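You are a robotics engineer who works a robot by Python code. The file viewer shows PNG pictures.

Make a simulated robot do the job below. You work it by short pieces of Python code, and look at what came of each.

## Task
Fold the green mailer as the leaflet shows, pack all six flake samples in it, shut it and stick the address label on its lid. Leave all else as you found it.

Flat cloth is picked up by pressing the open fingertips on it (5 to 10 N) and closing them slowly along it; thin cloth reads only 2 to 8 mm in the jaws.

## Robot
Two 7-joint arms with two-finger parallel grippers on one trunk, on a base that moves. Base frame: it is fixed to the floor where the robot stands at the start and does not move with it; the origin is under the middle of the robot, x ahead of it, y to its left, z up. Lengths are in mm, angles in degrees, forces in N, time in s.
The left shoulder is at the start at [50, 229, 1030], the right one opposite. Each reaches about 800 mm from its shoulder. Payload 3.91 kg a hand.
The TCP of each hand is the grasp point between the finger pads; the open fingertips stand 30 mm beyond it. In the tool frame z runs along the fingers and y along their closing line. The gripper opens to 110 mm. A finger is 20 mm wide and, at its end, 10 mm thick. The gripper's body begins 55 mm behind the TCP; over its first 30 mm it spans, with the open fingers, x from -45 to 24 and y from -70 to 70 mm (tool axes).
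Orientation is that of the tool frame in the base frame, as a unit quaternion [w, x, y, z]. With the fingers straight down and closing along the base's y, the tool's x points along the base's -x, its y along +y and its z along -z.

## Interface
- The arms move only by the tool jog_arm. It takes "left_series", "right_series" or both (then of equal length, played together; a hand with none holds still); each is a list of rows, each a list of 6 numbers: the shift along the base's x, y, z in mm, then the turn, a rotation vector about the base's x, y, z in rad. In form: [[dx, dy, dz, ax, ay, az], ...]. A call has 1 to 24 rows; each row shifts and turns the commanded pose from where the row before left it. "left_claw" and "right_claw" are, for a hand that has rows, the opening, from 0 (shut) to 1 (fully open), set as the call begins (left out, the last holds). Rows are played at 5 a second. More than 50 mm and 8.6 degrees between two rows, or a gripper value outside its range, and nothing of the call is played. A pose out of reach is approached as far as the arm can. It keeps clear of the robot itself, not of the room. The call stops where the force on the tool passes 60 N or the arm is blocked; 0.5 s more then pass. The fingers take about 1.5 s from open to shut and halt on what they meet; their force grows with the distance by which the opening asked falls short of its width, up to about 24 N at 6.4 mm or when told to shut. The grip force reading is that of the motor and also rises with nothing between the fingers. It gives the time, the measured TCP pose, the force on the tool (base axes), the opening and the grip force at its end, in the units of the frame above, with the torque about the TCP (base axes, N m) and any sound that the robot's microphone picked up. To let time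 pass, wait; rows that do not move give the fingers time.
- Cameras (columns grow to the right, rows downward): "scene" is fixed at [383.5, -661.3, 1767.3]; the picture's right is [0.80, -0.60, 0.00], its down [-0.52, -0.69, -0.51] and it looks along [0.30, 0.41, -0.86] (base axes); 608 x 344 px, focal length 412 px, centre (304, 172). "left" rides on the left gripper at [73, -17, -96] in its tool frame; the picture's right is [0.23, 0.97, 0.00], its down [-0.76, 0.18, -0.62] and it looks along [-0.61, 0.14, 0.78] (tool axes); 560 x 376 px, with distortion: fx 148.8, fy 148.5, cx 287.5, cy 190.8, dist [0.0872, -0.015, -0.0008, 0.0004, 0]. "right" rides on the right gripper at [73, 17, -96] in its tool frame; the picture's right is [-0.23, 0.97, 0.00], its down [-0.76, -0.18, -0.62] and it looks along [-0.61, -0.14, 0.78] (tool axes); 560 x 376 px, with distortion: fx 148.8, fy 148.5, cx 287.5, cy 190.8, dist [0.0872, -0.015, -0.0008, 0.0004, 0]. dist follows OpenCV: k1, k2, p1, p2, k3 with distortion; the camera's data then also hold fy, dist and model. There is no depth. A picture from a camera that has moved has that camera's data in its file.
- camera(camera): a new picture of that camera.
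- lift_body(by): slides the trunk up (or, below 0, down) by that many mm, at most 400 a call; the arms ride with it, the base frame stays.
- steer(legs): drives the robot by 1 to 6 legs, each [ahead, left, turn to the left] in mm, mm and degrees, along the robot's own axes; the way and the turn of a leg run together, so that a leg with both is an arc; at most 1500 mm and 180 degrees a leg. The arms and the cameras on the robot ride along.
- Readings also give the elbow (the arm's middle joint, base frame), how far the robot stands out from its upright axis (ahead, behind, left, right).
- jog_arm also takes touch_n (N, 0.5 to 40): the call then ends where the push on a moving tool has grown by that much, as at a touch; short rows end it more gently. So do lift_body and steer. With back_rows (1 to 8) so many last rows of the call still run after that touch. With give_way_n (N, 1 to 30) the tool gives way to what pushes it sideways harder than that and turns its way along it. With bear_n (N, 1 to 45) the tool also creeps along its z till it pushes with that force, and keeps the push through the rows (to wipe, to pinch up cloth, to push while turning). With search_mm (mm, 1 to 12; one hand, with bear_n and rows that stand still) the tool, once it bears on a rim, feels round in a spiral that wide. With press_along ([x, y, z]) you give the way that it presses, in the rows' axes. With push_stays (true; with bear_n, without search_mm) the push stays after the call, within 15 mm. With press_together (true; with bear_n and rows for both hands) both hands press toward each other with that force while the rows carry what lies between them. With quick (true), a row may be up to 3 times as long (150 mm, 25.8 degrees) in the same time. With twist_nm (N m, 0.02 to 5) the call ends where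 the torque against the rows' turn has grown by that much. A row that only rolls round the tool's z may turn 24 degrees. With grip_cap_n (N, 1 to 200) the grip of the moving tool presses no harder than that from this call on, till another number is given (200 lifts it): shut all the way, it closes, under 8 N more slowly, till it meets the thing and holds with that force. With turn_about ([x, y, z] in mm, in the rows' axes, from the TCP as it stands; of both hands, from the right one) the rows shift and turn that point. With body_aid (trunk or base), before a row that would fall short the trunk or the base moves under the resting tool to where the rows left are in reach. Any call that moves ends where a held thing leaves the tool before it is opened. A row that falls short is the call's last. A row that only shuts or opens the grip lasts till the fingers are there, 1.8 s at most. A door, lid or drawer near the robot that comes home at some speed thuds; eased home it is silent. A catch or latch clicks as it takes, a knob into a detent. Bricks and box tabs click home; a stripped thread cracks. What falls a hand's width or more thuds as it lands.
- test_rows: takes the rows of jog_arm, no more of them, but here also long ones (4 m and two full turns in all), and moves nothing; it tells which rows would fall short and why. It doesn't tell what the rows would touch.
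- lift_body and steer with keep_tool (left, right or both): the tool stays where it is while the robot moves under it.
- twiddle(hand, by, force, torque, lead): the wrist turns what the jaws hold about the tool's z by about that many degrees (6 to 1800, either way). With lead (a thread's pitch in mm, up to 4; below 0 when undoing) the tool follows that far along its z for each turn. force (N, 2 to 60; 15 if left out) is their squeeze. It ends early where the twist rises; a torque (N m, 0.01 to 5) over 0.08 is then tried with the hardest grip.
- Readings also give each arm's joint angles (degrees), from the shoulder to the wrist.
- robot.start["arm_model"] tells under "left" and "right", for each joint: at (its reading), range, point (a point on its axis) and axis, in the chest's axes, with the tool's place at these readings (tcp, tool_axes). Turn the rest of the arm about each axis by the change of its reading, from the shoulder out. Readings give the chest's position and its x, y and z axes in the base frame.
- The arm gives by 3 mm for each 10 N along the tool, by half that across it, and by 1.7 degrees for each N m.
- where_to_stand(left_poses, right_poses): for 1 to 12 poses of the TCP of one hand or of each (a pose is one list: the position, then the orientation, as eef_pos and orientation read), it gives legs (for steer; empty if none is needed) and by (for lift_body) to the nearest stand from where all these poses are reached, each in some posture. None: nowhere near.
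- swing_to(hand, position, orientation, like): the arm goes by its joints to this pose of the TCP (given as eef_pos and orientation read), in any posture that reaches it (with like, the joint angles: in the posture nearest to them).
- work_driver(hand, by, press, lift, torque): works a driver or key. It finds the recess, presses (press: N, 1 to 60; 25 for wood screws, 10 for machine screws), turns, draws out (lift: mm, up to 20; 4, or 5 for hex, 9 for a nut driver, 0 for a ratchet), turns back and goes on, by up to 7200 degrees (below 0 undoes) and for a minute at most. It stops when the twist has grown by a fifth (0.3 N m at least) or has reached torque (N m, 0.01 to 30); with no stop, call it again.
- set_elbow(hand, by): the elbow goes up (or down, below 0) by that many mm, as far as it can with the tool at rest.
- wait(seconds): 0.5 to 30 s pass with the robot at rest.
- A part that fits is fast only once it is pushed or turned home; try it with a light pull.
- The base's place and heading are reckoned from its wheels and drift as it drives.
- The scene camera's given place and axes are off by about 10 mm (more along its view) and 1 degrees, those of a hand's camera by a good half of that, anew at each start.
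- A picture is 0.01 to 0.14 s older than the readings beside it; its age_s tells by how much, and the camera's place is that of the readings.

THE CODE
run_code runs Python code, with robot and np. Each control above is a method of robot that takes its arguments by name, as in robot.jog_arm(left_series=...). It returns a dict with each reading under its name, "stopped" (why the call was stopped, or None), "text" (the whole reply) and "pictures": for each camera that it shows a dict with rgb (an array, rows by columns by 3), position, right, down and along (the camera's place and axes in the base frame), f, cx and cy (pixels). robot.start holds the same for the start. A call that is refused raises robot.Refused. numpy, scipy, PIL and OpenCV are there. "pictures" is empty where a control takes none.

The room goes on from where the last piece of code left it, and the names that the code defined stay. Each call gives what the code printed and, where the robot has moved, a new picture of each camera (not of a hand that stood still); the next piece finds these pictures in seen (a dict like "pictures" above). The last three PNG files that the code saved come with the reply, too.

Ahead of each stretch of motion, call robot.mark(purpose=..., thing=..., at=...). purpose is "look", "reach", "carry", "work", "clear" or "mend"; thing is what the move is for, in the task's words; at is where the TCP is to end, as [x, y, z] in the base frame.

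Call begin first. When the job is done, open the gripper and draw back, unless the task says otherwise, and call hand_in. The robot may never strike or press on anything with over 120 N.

Request:
begin()

```text
The code runs in /workdir/runs/start0.
t: 0.0
left_eef_pos: [448.1, 328.5, 961.5]
left_orientation: [0.0, 0.0, 1.0, 0.0]
left_force: [-0.4, 0.0, 0.2]
left_torque: [0.03, 0.0, 0.03]
left_gripper_width: 110.0
left_grasp_force: 0.0
left_joint angles: [84.9, 58.9, -60.6, 98.7, 91.2, -115.2, 39.4]
left_elbow: [223.2, 487.4, 1022.1]
right_eef_pos: [276.8, -365.0, 967.8]
right_orientation: [0.0, 0.0, 1.0, -0.001]
right_force: [-0.1, -0.1, 0.0]
right_torque: [0.01, 0.0, 0.02]
right_gripper_width: 109.9
right_grasp_force: 0.0
right_joint angles: [37.7, 94.0, -10.2, 130.1, -69.0, 108.5, -138.2]
right_elbow: [54.2, -539.6, 1058.9]
trunk travel left (down, up): [-250.0, 253.0]
robot x, y, heading: [-2.1, 0.8, 0.0]
stands out: [496.0, 295.0, 556.0, 603.0]
chest position: [-0.1, 0.3, 1029.6]
chest axes: [[1.0, 0.0, 0.0], [0.0, 1.0, 0.0], [0.0, 0.0, 1.0]]
at 0 s; pictures: scene, right, left
```

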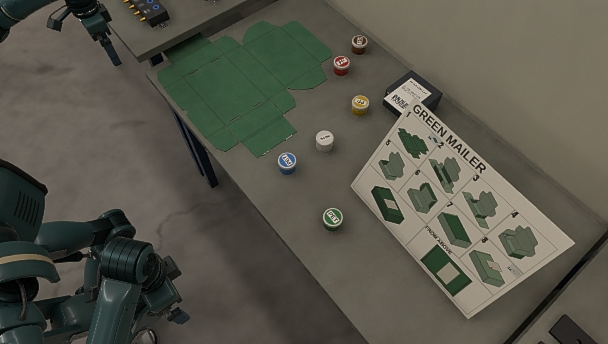

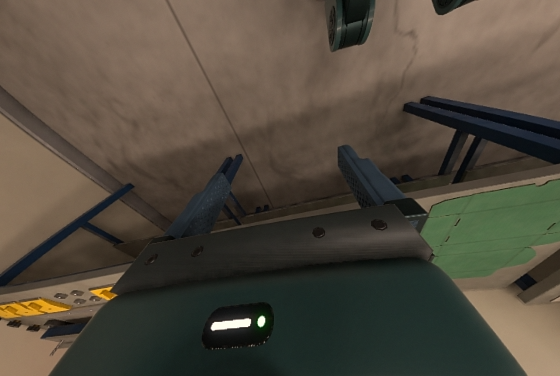

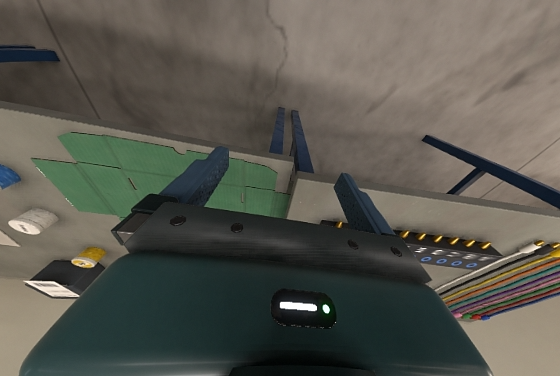

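```python
from PIL import Image
import cv2, json
st=robot.start
print(st.keys())
for k,v in st['pictures'].items():
    print(k,{a:(b if a!='rgb' else b.shape) for a,b in v.items()})
print(st['arm_model'])
def up(p,box,s,name):
    im=Image.fromarray(p['rgb'] if isinstance(p,dict) else p).crop(box)
    im=im.resize((im.width*s,im.height*s),Image.LANCZOS); im.save(name)
sc=st['pictures']['scene']
up(sc,(340,85,590,330),5,'a.png')
up(sc,(140,0,400,180),5,'b.png')
```

```text
dict_keys(['stopped', 'text', 't', 'left_eef_pos', 'left_orientation', 'left_force', 'left_torque', 'left_gripper_width', 'left_grasp_force', 'left_joint angles', 'left_elbow', 'right_eef_pos', 'right_orientation', 'right_force', 'right_torque', 'right_gripper_width', 'right_grasp_force', 'right_joint angles', 'right_elbow', 'trunk travel left (down, up)', 'robot x, y, heading', 'stands out', 'chest position', 'chest axes', 'pictures', 'arm_model'])
scene {'position': array([ 383.5, -661.3, 1767.3]), 'right': array([ 0.8006, -0.5992,  0.    ]), 'down': array([-0.5159, -0.6893, -0.5086]), 'along': array([ 0.3048,  0.4072, -0.861 ]), 'f': 411.7, 'cx': 304.0, 'cy': 172.0, 'age_s': 0.094, 'rgb': (344, 608, 3)}
right {'position': array([ 204. , -347.8, 1064.3]), 'right': array([ 0.2281,  0.9737, -0.0024]), 'down': array([ 0.7614, -0.1768,  0.6238]), 'along': array([ 0.607 , -0.1441, -0.7816]), 'f': 148.8, 'cx': 287.5, 'cy': 190.8, 'fy': 148.5, 'dist': array([ 0.0872, -0.015 , -0.0008,  0.0004,  0.    ]), 'model': 'radial', 'age_s': 0.086, 'rgb': (376, 560, 3)}
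left {'position': array([ 374.8,  310.8, 1056.6]), 'right': array([-2.298e-01,  9.732e-01,  2.000e-04]), 'down': array([0.7622, 0.1798, 0.6219]), 'along': array([ 0.6052,  0.143 , -0.7832]), 'f': 148.8, 'cx': 287.5, 'cy': 190.8, 'fy': 148.5, 'dist': array([ 0.0872, -0.015 , -0.0008,  0.0004,  0.    ]), 'model': 'radial', 'age_s': 0.08, 'rgb': (376, 560, 3)}
{'left': {'at': [84.91, 58.86, -60.58, 98.66, 91.17, -115.17, 39.38], 'range': [[-66.0, 170.0], [-23.0, 147.0], [-147.0, 147.0], [2.0, 144.0], [-164.0, 164.0], [-115.0, 115.0], [-172.0, 172.0]], 'point': [[50.0, 164.6, 0.0], [50.0, 229.0, 0.0], [97.9, 308.6, -4.3], [225.4, 485.3, -5.8], [305.1, 445.8, 35.4], [447.8, 328.7, 122.2], [447.8, 328.6, 67.2]], 'axis': [[0.0, -1.0, 0.0], [0.0887, 0.0, 0.9961], [-0.515, -0.8559, 0.0459], [0.3415, -0.254, -0.9049], [-0.6997, 0.5741, -0.4252], [-0.6344, -0.773, 0.0002], [0.0002, 0.0001, 1.0]], 'slides': [False, False, False, False, False, False, False], 'tcp': [447.8, 328.6, -67.8], 'tool_axes': [[-1.0, -0.0001, 0.0002], [-0.0001, 1.0, -0.0001], [-0.0002, -0.0001, -1.0]]}, 'right': {'at': [37.66, 94.05, -10.21, 130.06, -69.02, 108.49, -138.18], 'range': [[-66.0, 170.0], [-23.0, 147.0], [-147.0, 147.0], [2.0, 144.0], [-164.0, 164.0], [-115.0, 115.0], [-172.0, 172.0]], 'point': [[50.0, -164.6, 0.0], [50.0, -229.0, 0.0], [46.0, -321.8, 5.2], [54.4, -538.5, 26.5], [133.0, -493.2, 63.8], [277.2, -364.2, 128.5], [277.2, -364.2, 73.5]], 'axis': [[0.0, -1.0, 0.0], [-0.7916, 0.0, -0.611], [-0.0431, -0.9975, 0.0558], [-0.4595, 0.0694, 0.8855], [0.7067, 0.6324, 0.3171], [-0.6668, 0.7452, 0.0], [-0.0001, -0.0001, -1.0]], 'slides': [False, False, False, False, False, False, False], 'tcp': [277.2, -364.2, -61.5], 'tool_axes': [[-1.0, -0.0001, 0.0001], [-0.0001, 1.0, -0.0001], [-0.0001, -0.0001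, -1.0]]}}
at 0 s; pictures: a.png, b.png
```

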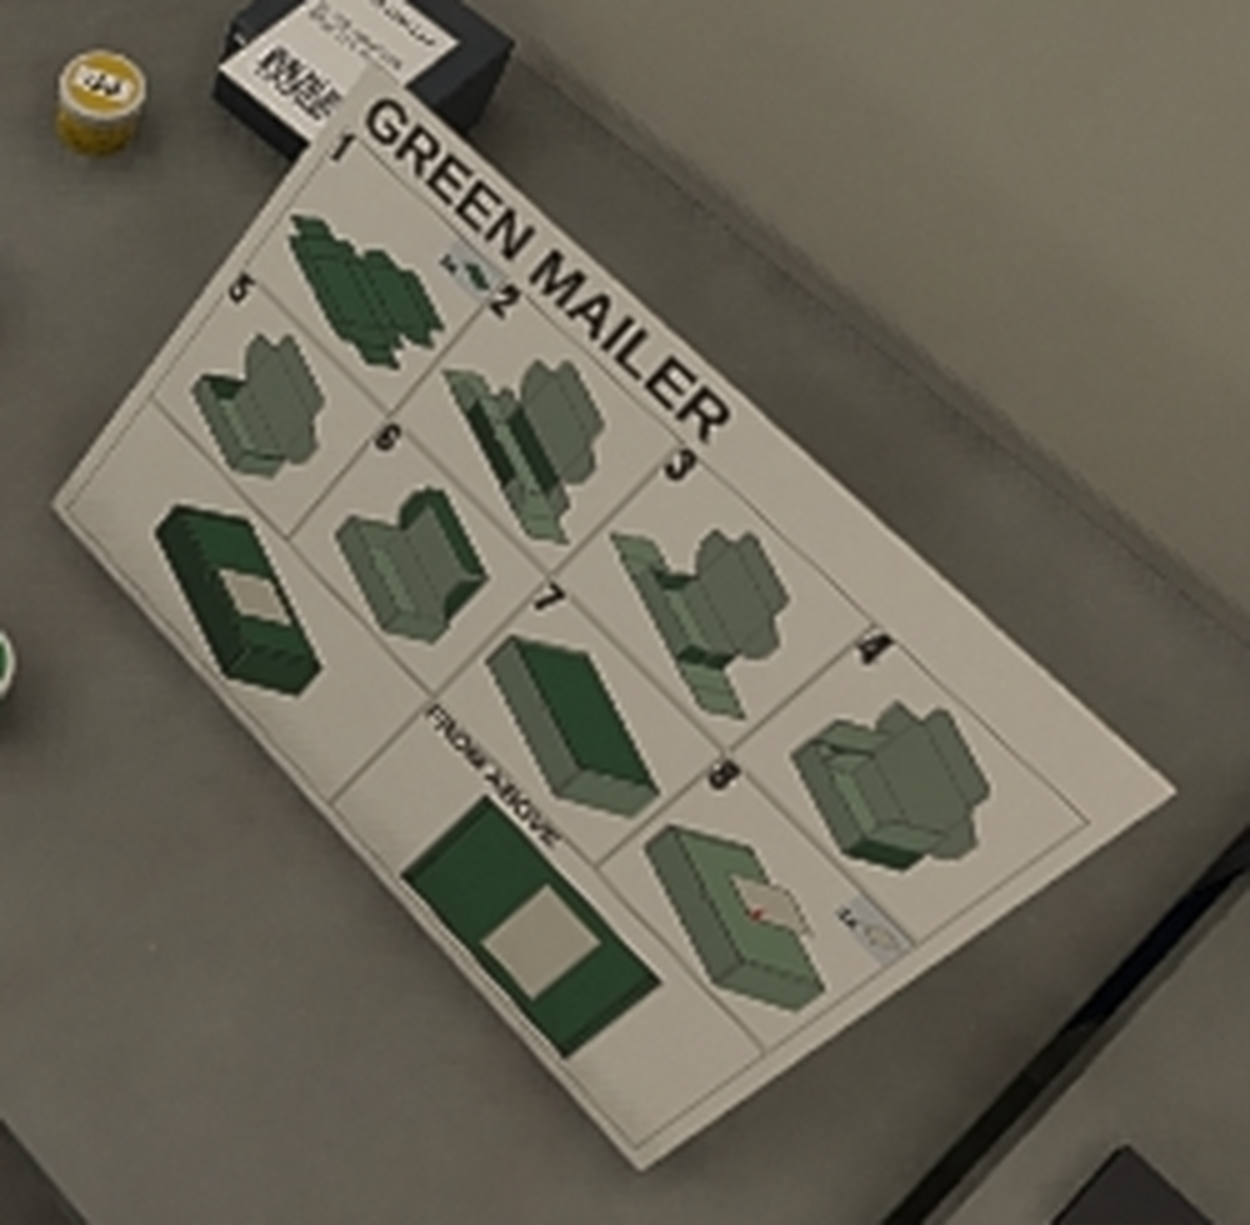

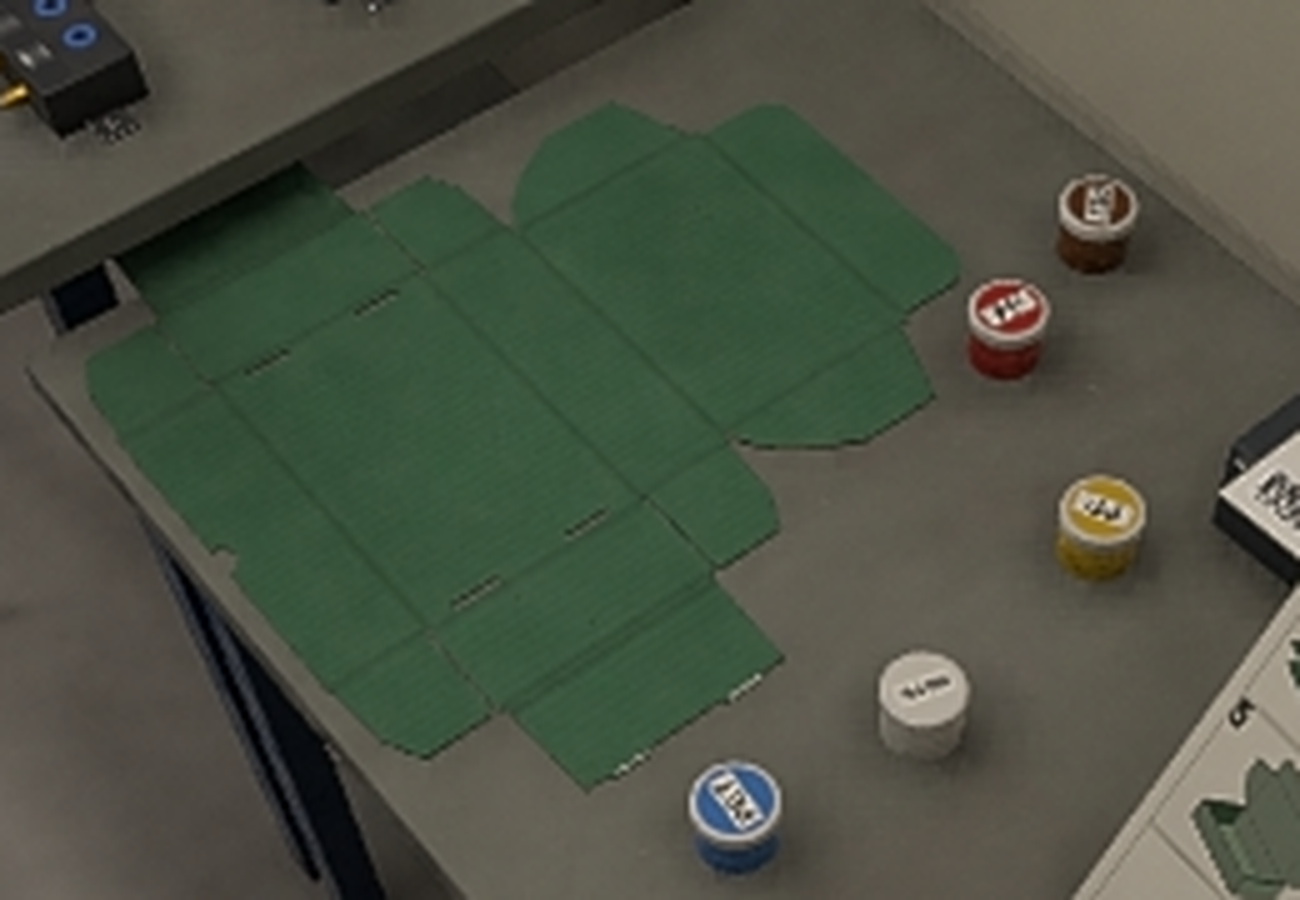

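```python
ims=[robot.camera(camera='scene')['pictures']['scene']['rgb'].astype(float) for i in range(6)]
print([np.abs(ims[0]-i).mean() for i in ims])
avg=np.mean(ims,0).clip(0,255).astype(np.uint8)
src=np.float32([[340+375/5,85+62/5],[340+1177/5,85+792/5],[340+641/5,85+1170/5],[340+52/5,85+505/5]])-0.5
W,H=1600,1200
M=cv2.getPerspectiveTransform(src,np.float32([[0,0],[W,0],[W,H],[0,H]]))
r=cv2.warpPerspective(avg,M,(W,H),flags=cv2.INTER_CUBIC)
Image.fromarray(r).save('a.png')
up(st['pictures']['left'],(0,80,340,320),4,'b.png')
```

```text
[np.float64(0.0), np.float64(0.8009788734190126), np.float64(0.798218520501836), np.float64(0.7986807043043656), np.float64(0.7968000943492453), np.float64(0.7990600137698899)]
at 0 s; pictures: a.png, b.png
```

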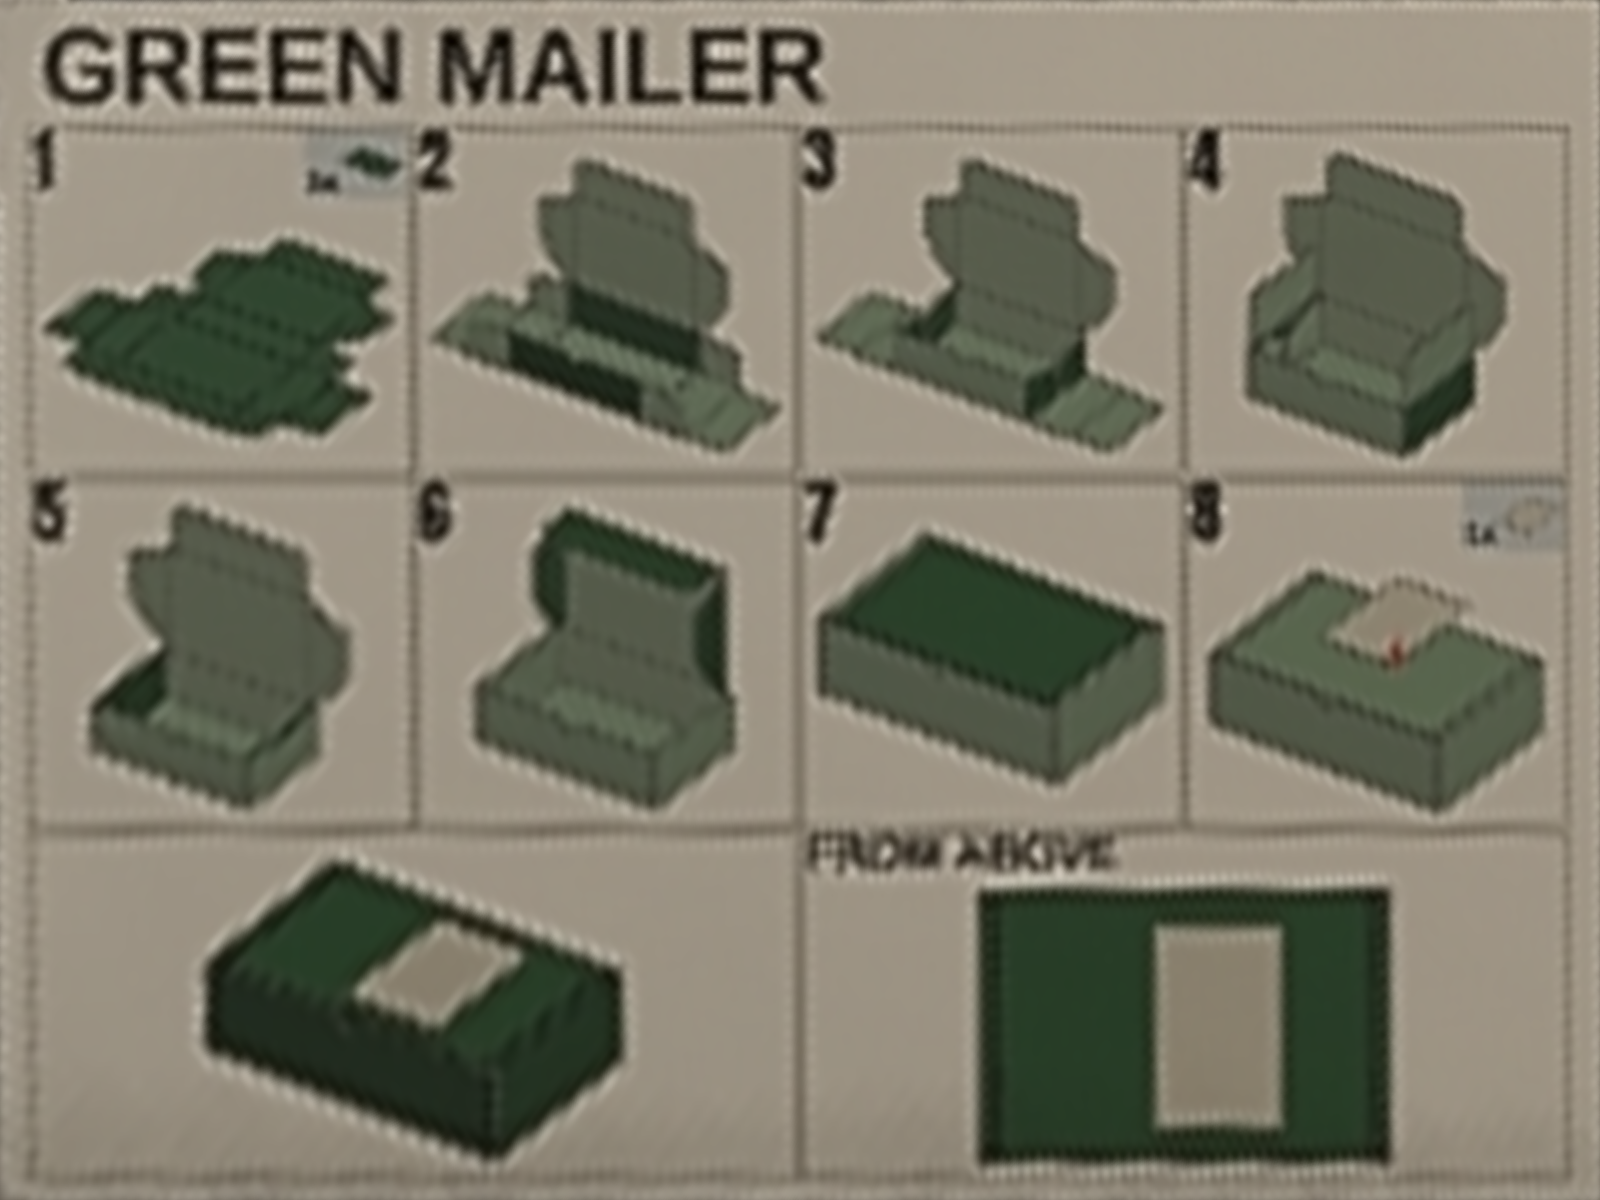

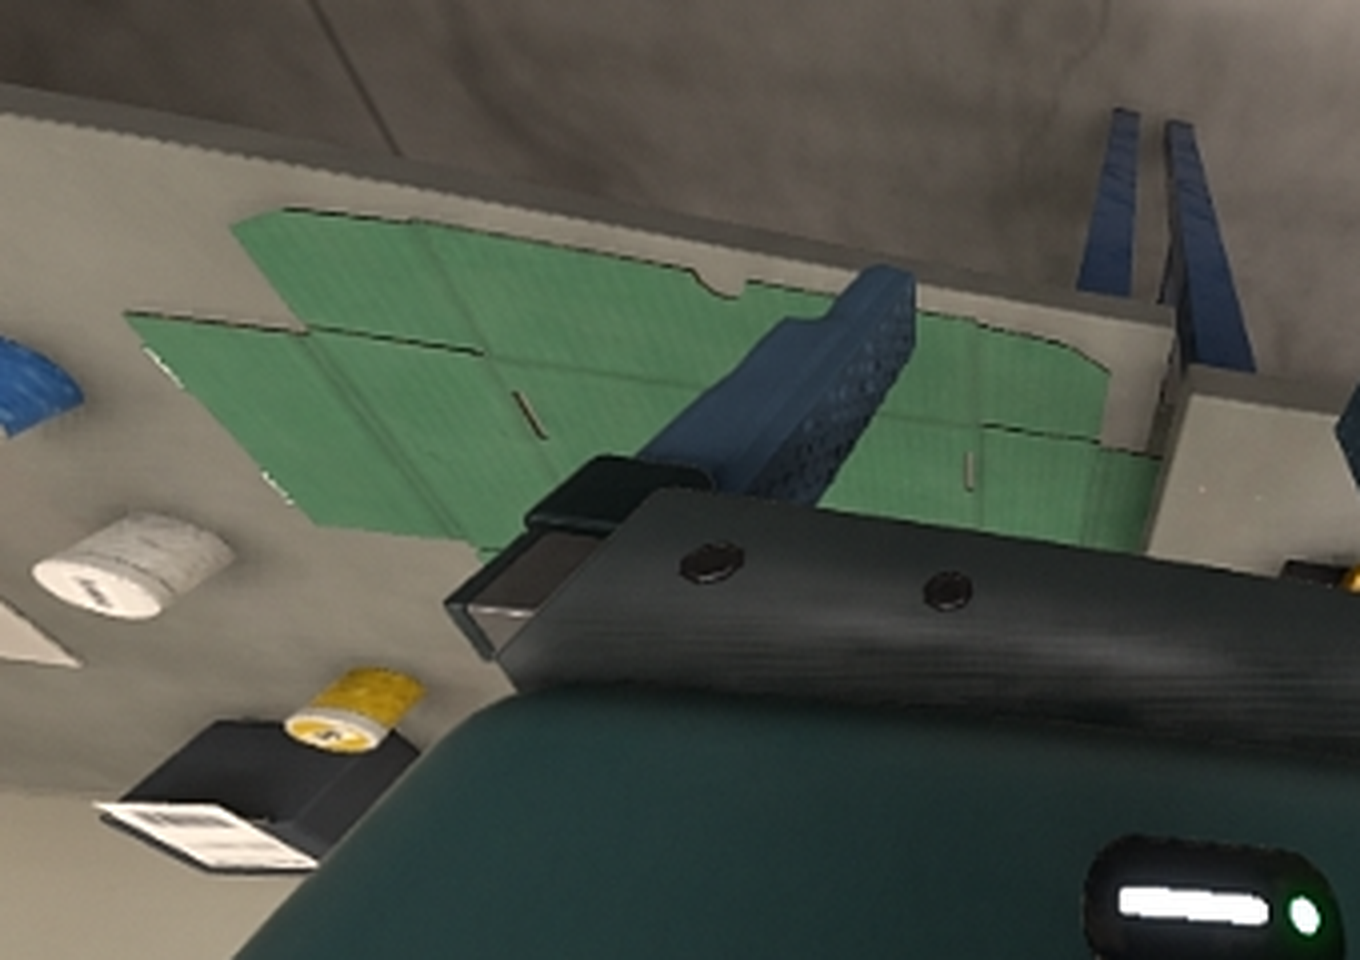

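```python
from scipy.spatial.transform import Rotation as Rot
np.set_printoptions(precision=1,suppress=True,linewidth=150)
def ray(p,uv):
    u,v=uv
    if 'dist' in p:
        K=np.array([[p['f'],0,p['cx']],[0,p['fy'],p['cy']],[0,0,1.]])
        x,y=cv2.undistortPointsIter(np.array([[[u,v]]],float),K,np.array(p['dist'],float),None,None,(cv2.TERM_CRITERIA_COUNT|cv2.TERM_CRITERIA_EPS,200,1e-9))[0,0]
    else:
        x,y=(u-p['cx'])/p['f'],(v-p['cy'])/p['f']
    d=p['along']+x*p['right']+y*p['down']
    return np.array(p['position'],float),d/np.linalg.norm(d)
def proj(p,X):
    X=np.asarray(X,float)
    d=X-p['position']
    z=d@p['along'];x=d@p['right']/z;y=d@p['down']/z
    if 'dist' in p:
        k1,k2,p1,p2,k3=p['dist'];r2=x*x+y*y
        r2c=np.minimum(r2,6.0)
        g=1+k1*r2c+k2*r2c**2+k3*r2c**3
        x,y=x*g+2*p1*x*y+p2*(r2+2*x*x),y*g+p1*(r2+2*y*y)+2*p2*x*y
        return np.stack([p['f']*x+p['cx'],p['fy']*y+p['cy']],-1)
    return np.stack([p['f']*x+p['cx'],p['f']*y+p['cy']],-1)
def onz(p,uv,z):
    o,d=ray(p,uv);return o+d*(z-o[2])/d[2]
def tri(*obs):
    A=np.zeros((3,3));b=np.zeros(3);R=[]
    for p,uv in obs:
        o,d=ray(p,uv);P=np.eye(3)-np.outer(d,d);A+=P;b+=P@o;R.append((o,P))
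    X=np.linalg.solve(A,b)
    return X,[round(float(np.linalg.norm(P@(X-o))),1) for o,P in R]
L0=st['pictures']['left'];R0=st['pictures']['right'];S0=dict(sc);S0['rgb']=avg
s=lambda x,y:(140+x/5-.5,y/5-.5)
l=lambda x,y:(x/4-.5,80+y/4-.5)
for n,a,b in [('rflap near',s(590,792),l(124,313)),('rflap far',s(785,658),l(318,525)),('notch',s(228,555),l(725,297)),('corner',s(430,632),l(487,353)),('corner2',s(212,383),l(980,425)),('white',s(924,686),l(97,592)),('yellow',s(1101,510),l(332,732)),('table corner',s(27,368),l(1172,325)),('label',s(1220,492),l(332,870))]:
    print(n,*tri((S0,a),(L0,b)))
up(R0,(400,150,560,320),7,'a.png')
up(L0,(230,90,560,330),4,'b.png')
up(S0,(370,55,460,130),12,'c.png')
```

```text
rflap near [631.7 -96.6 795.7] [19.3, 19.3]
rflap far [771.2 -93.2 797.1] [21.3, 21.3]
notch [549.3 160.4 810.3] [18.6, 18.6]
corner [615.6  45.7 800.8] [20.9, 20.9]
corner2 [601.6 274.2 812.4] [25.7, 25.7]
white [ 806.2 -176.   832.6] [21.3, 21.3]
yellow [ 964.3 -144.1  832.6] [23.8, 23.8]
table corner [516.3 355.9 816.5] [22.7, 22.7]
label [1046.5 -161.   860.8] [12.2, 12.2]
at 0 s; pictures: a.png, b.png, c.png
```

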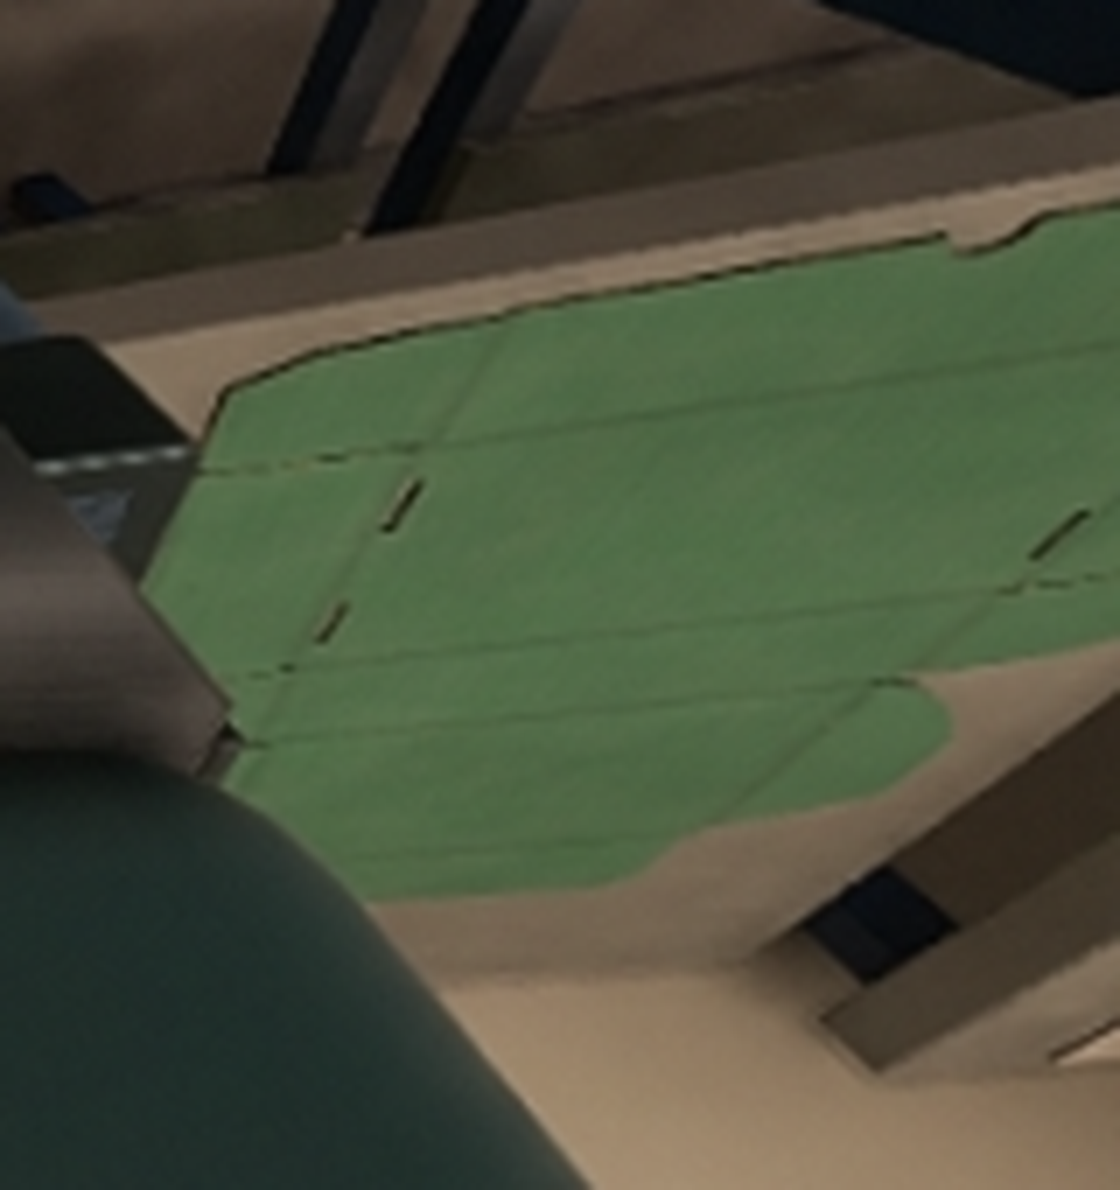

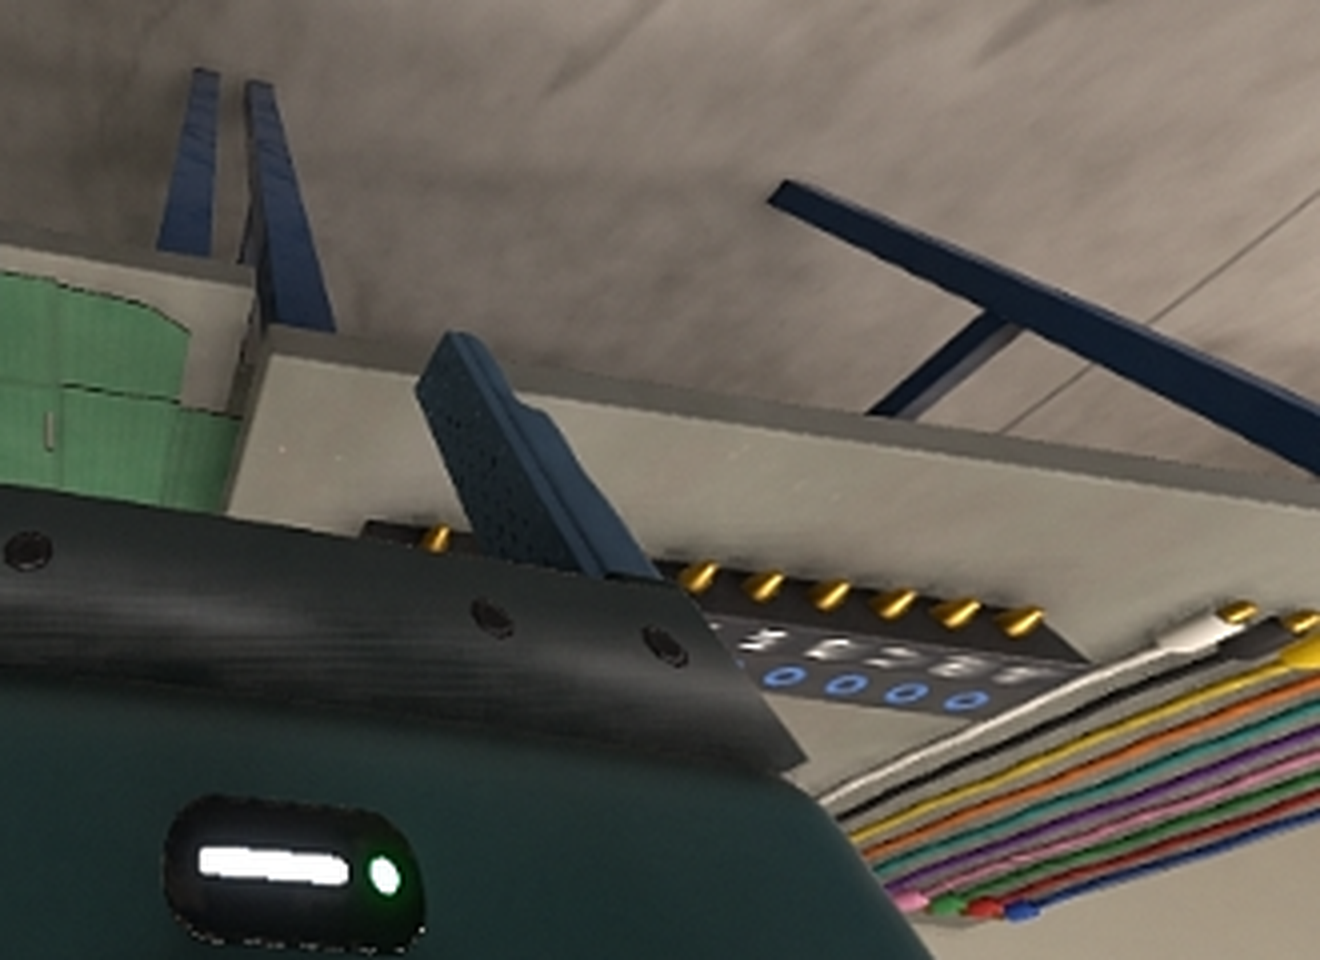

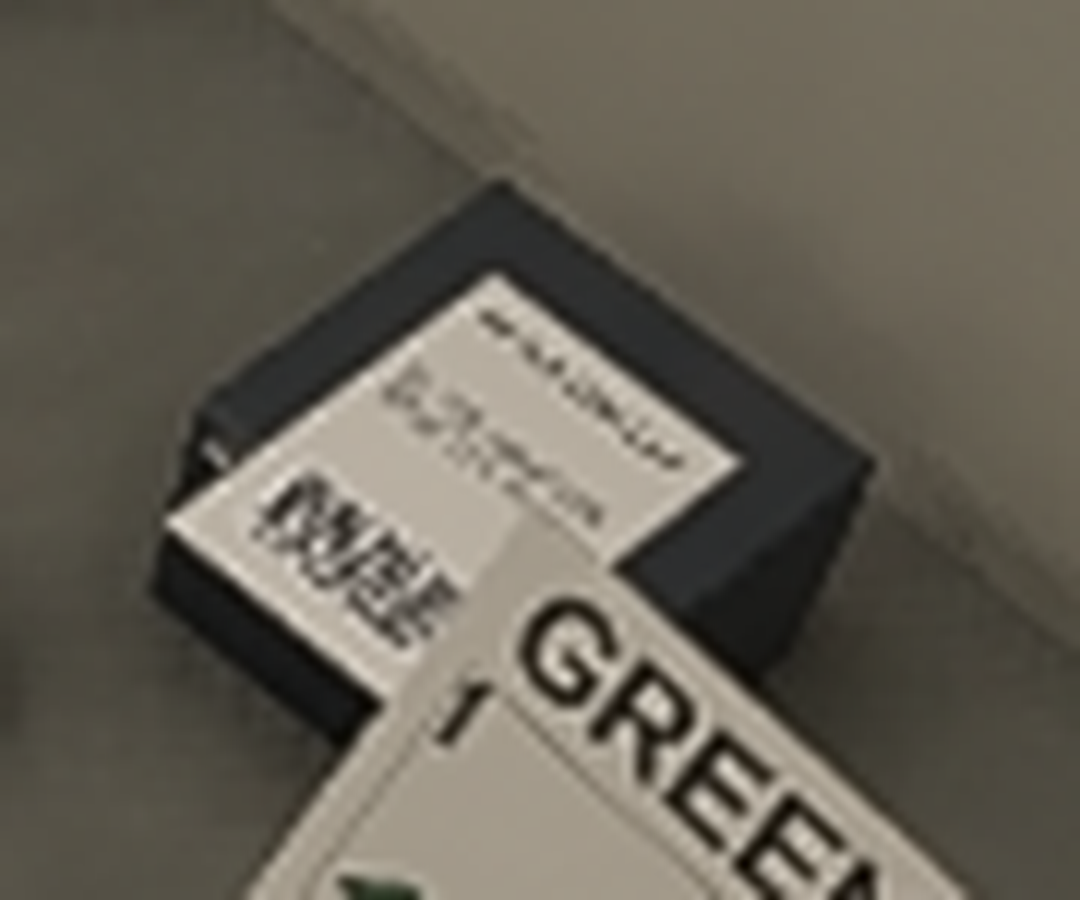

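```python
def rect(p,z,xr,yr,s=2,grid=50,name=None):
    # picture: up = +x, left = +y
    xs=np.arange(xr[1],xr[0],-1/s);ys=np.arange(yr[1],yr[0],-1/s)
    Y,X=np.meshgrid(ys,xs)
    P=np.stack([X,Y,np.full_like(X,z)],-1)
    uv=proj(p,P).astype(np.float32)
    im=cv2.remap(p['rgb'],uv[...,0],uv[...,1],cv2.INTER_CUBIC)
    im=np.ascontiguousarray(im)
    if grid:
        ov=im.copy()
        for x in range(int(np.ceil(xr[0]/grid)*grid),int(xr[1]),grid):
            r=int(round((xr[1]-x)*s));cv2.line(ov,(0,r),(im.shape[1],r),(255,255,255),1);cv2.putText(im,str(x),(2,r-2),0,0.45,(255,255,0),1);cv2.putText(ov,str(x),(2,r-2),0,0.45,(255,255,0),1)
        for y in range(int(np.ceil(yr[0]/grid)*grid),int(yr[1]),grid):
            c=int(round((yr[1]-y)*s));cv2.line(ov,(c,0),(c,im.shape[0]),(255,255,255),1);cv2.putText(im,str(y),(c+2,12),0,0.45,(255,255,0),1);cv2.putText(ov,str(y),(c+2,12),0,0.45,(255,255,0),1)
        im=cv2.addWeighted(im,0.8,ov,0.2,0)
    if name: Image.fromarray(im).save(name)
    return im
def avgcam(c,n=8):
    ps=[robot.camera(camera=c)['pictures'][c] for i in range(n)]
    p=dict(ps[0]);p['rgb']=np.mean([q['rgb'].astype(float) for q in ps],0).round().astype(np.uint8);return p
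L0=avgcam('left');R0=avgcam('right')
rect(S0,790,(450,1200),(-400,450),2,name='a.png')
rect(L0,790,(450,1200),(-400,450),2,name='b.png')
rect(R0,790,(450,1200),(-400,450),2,name='c.png');
```

```text
at 0 s; pictures: a.png, b.png, c.png
```

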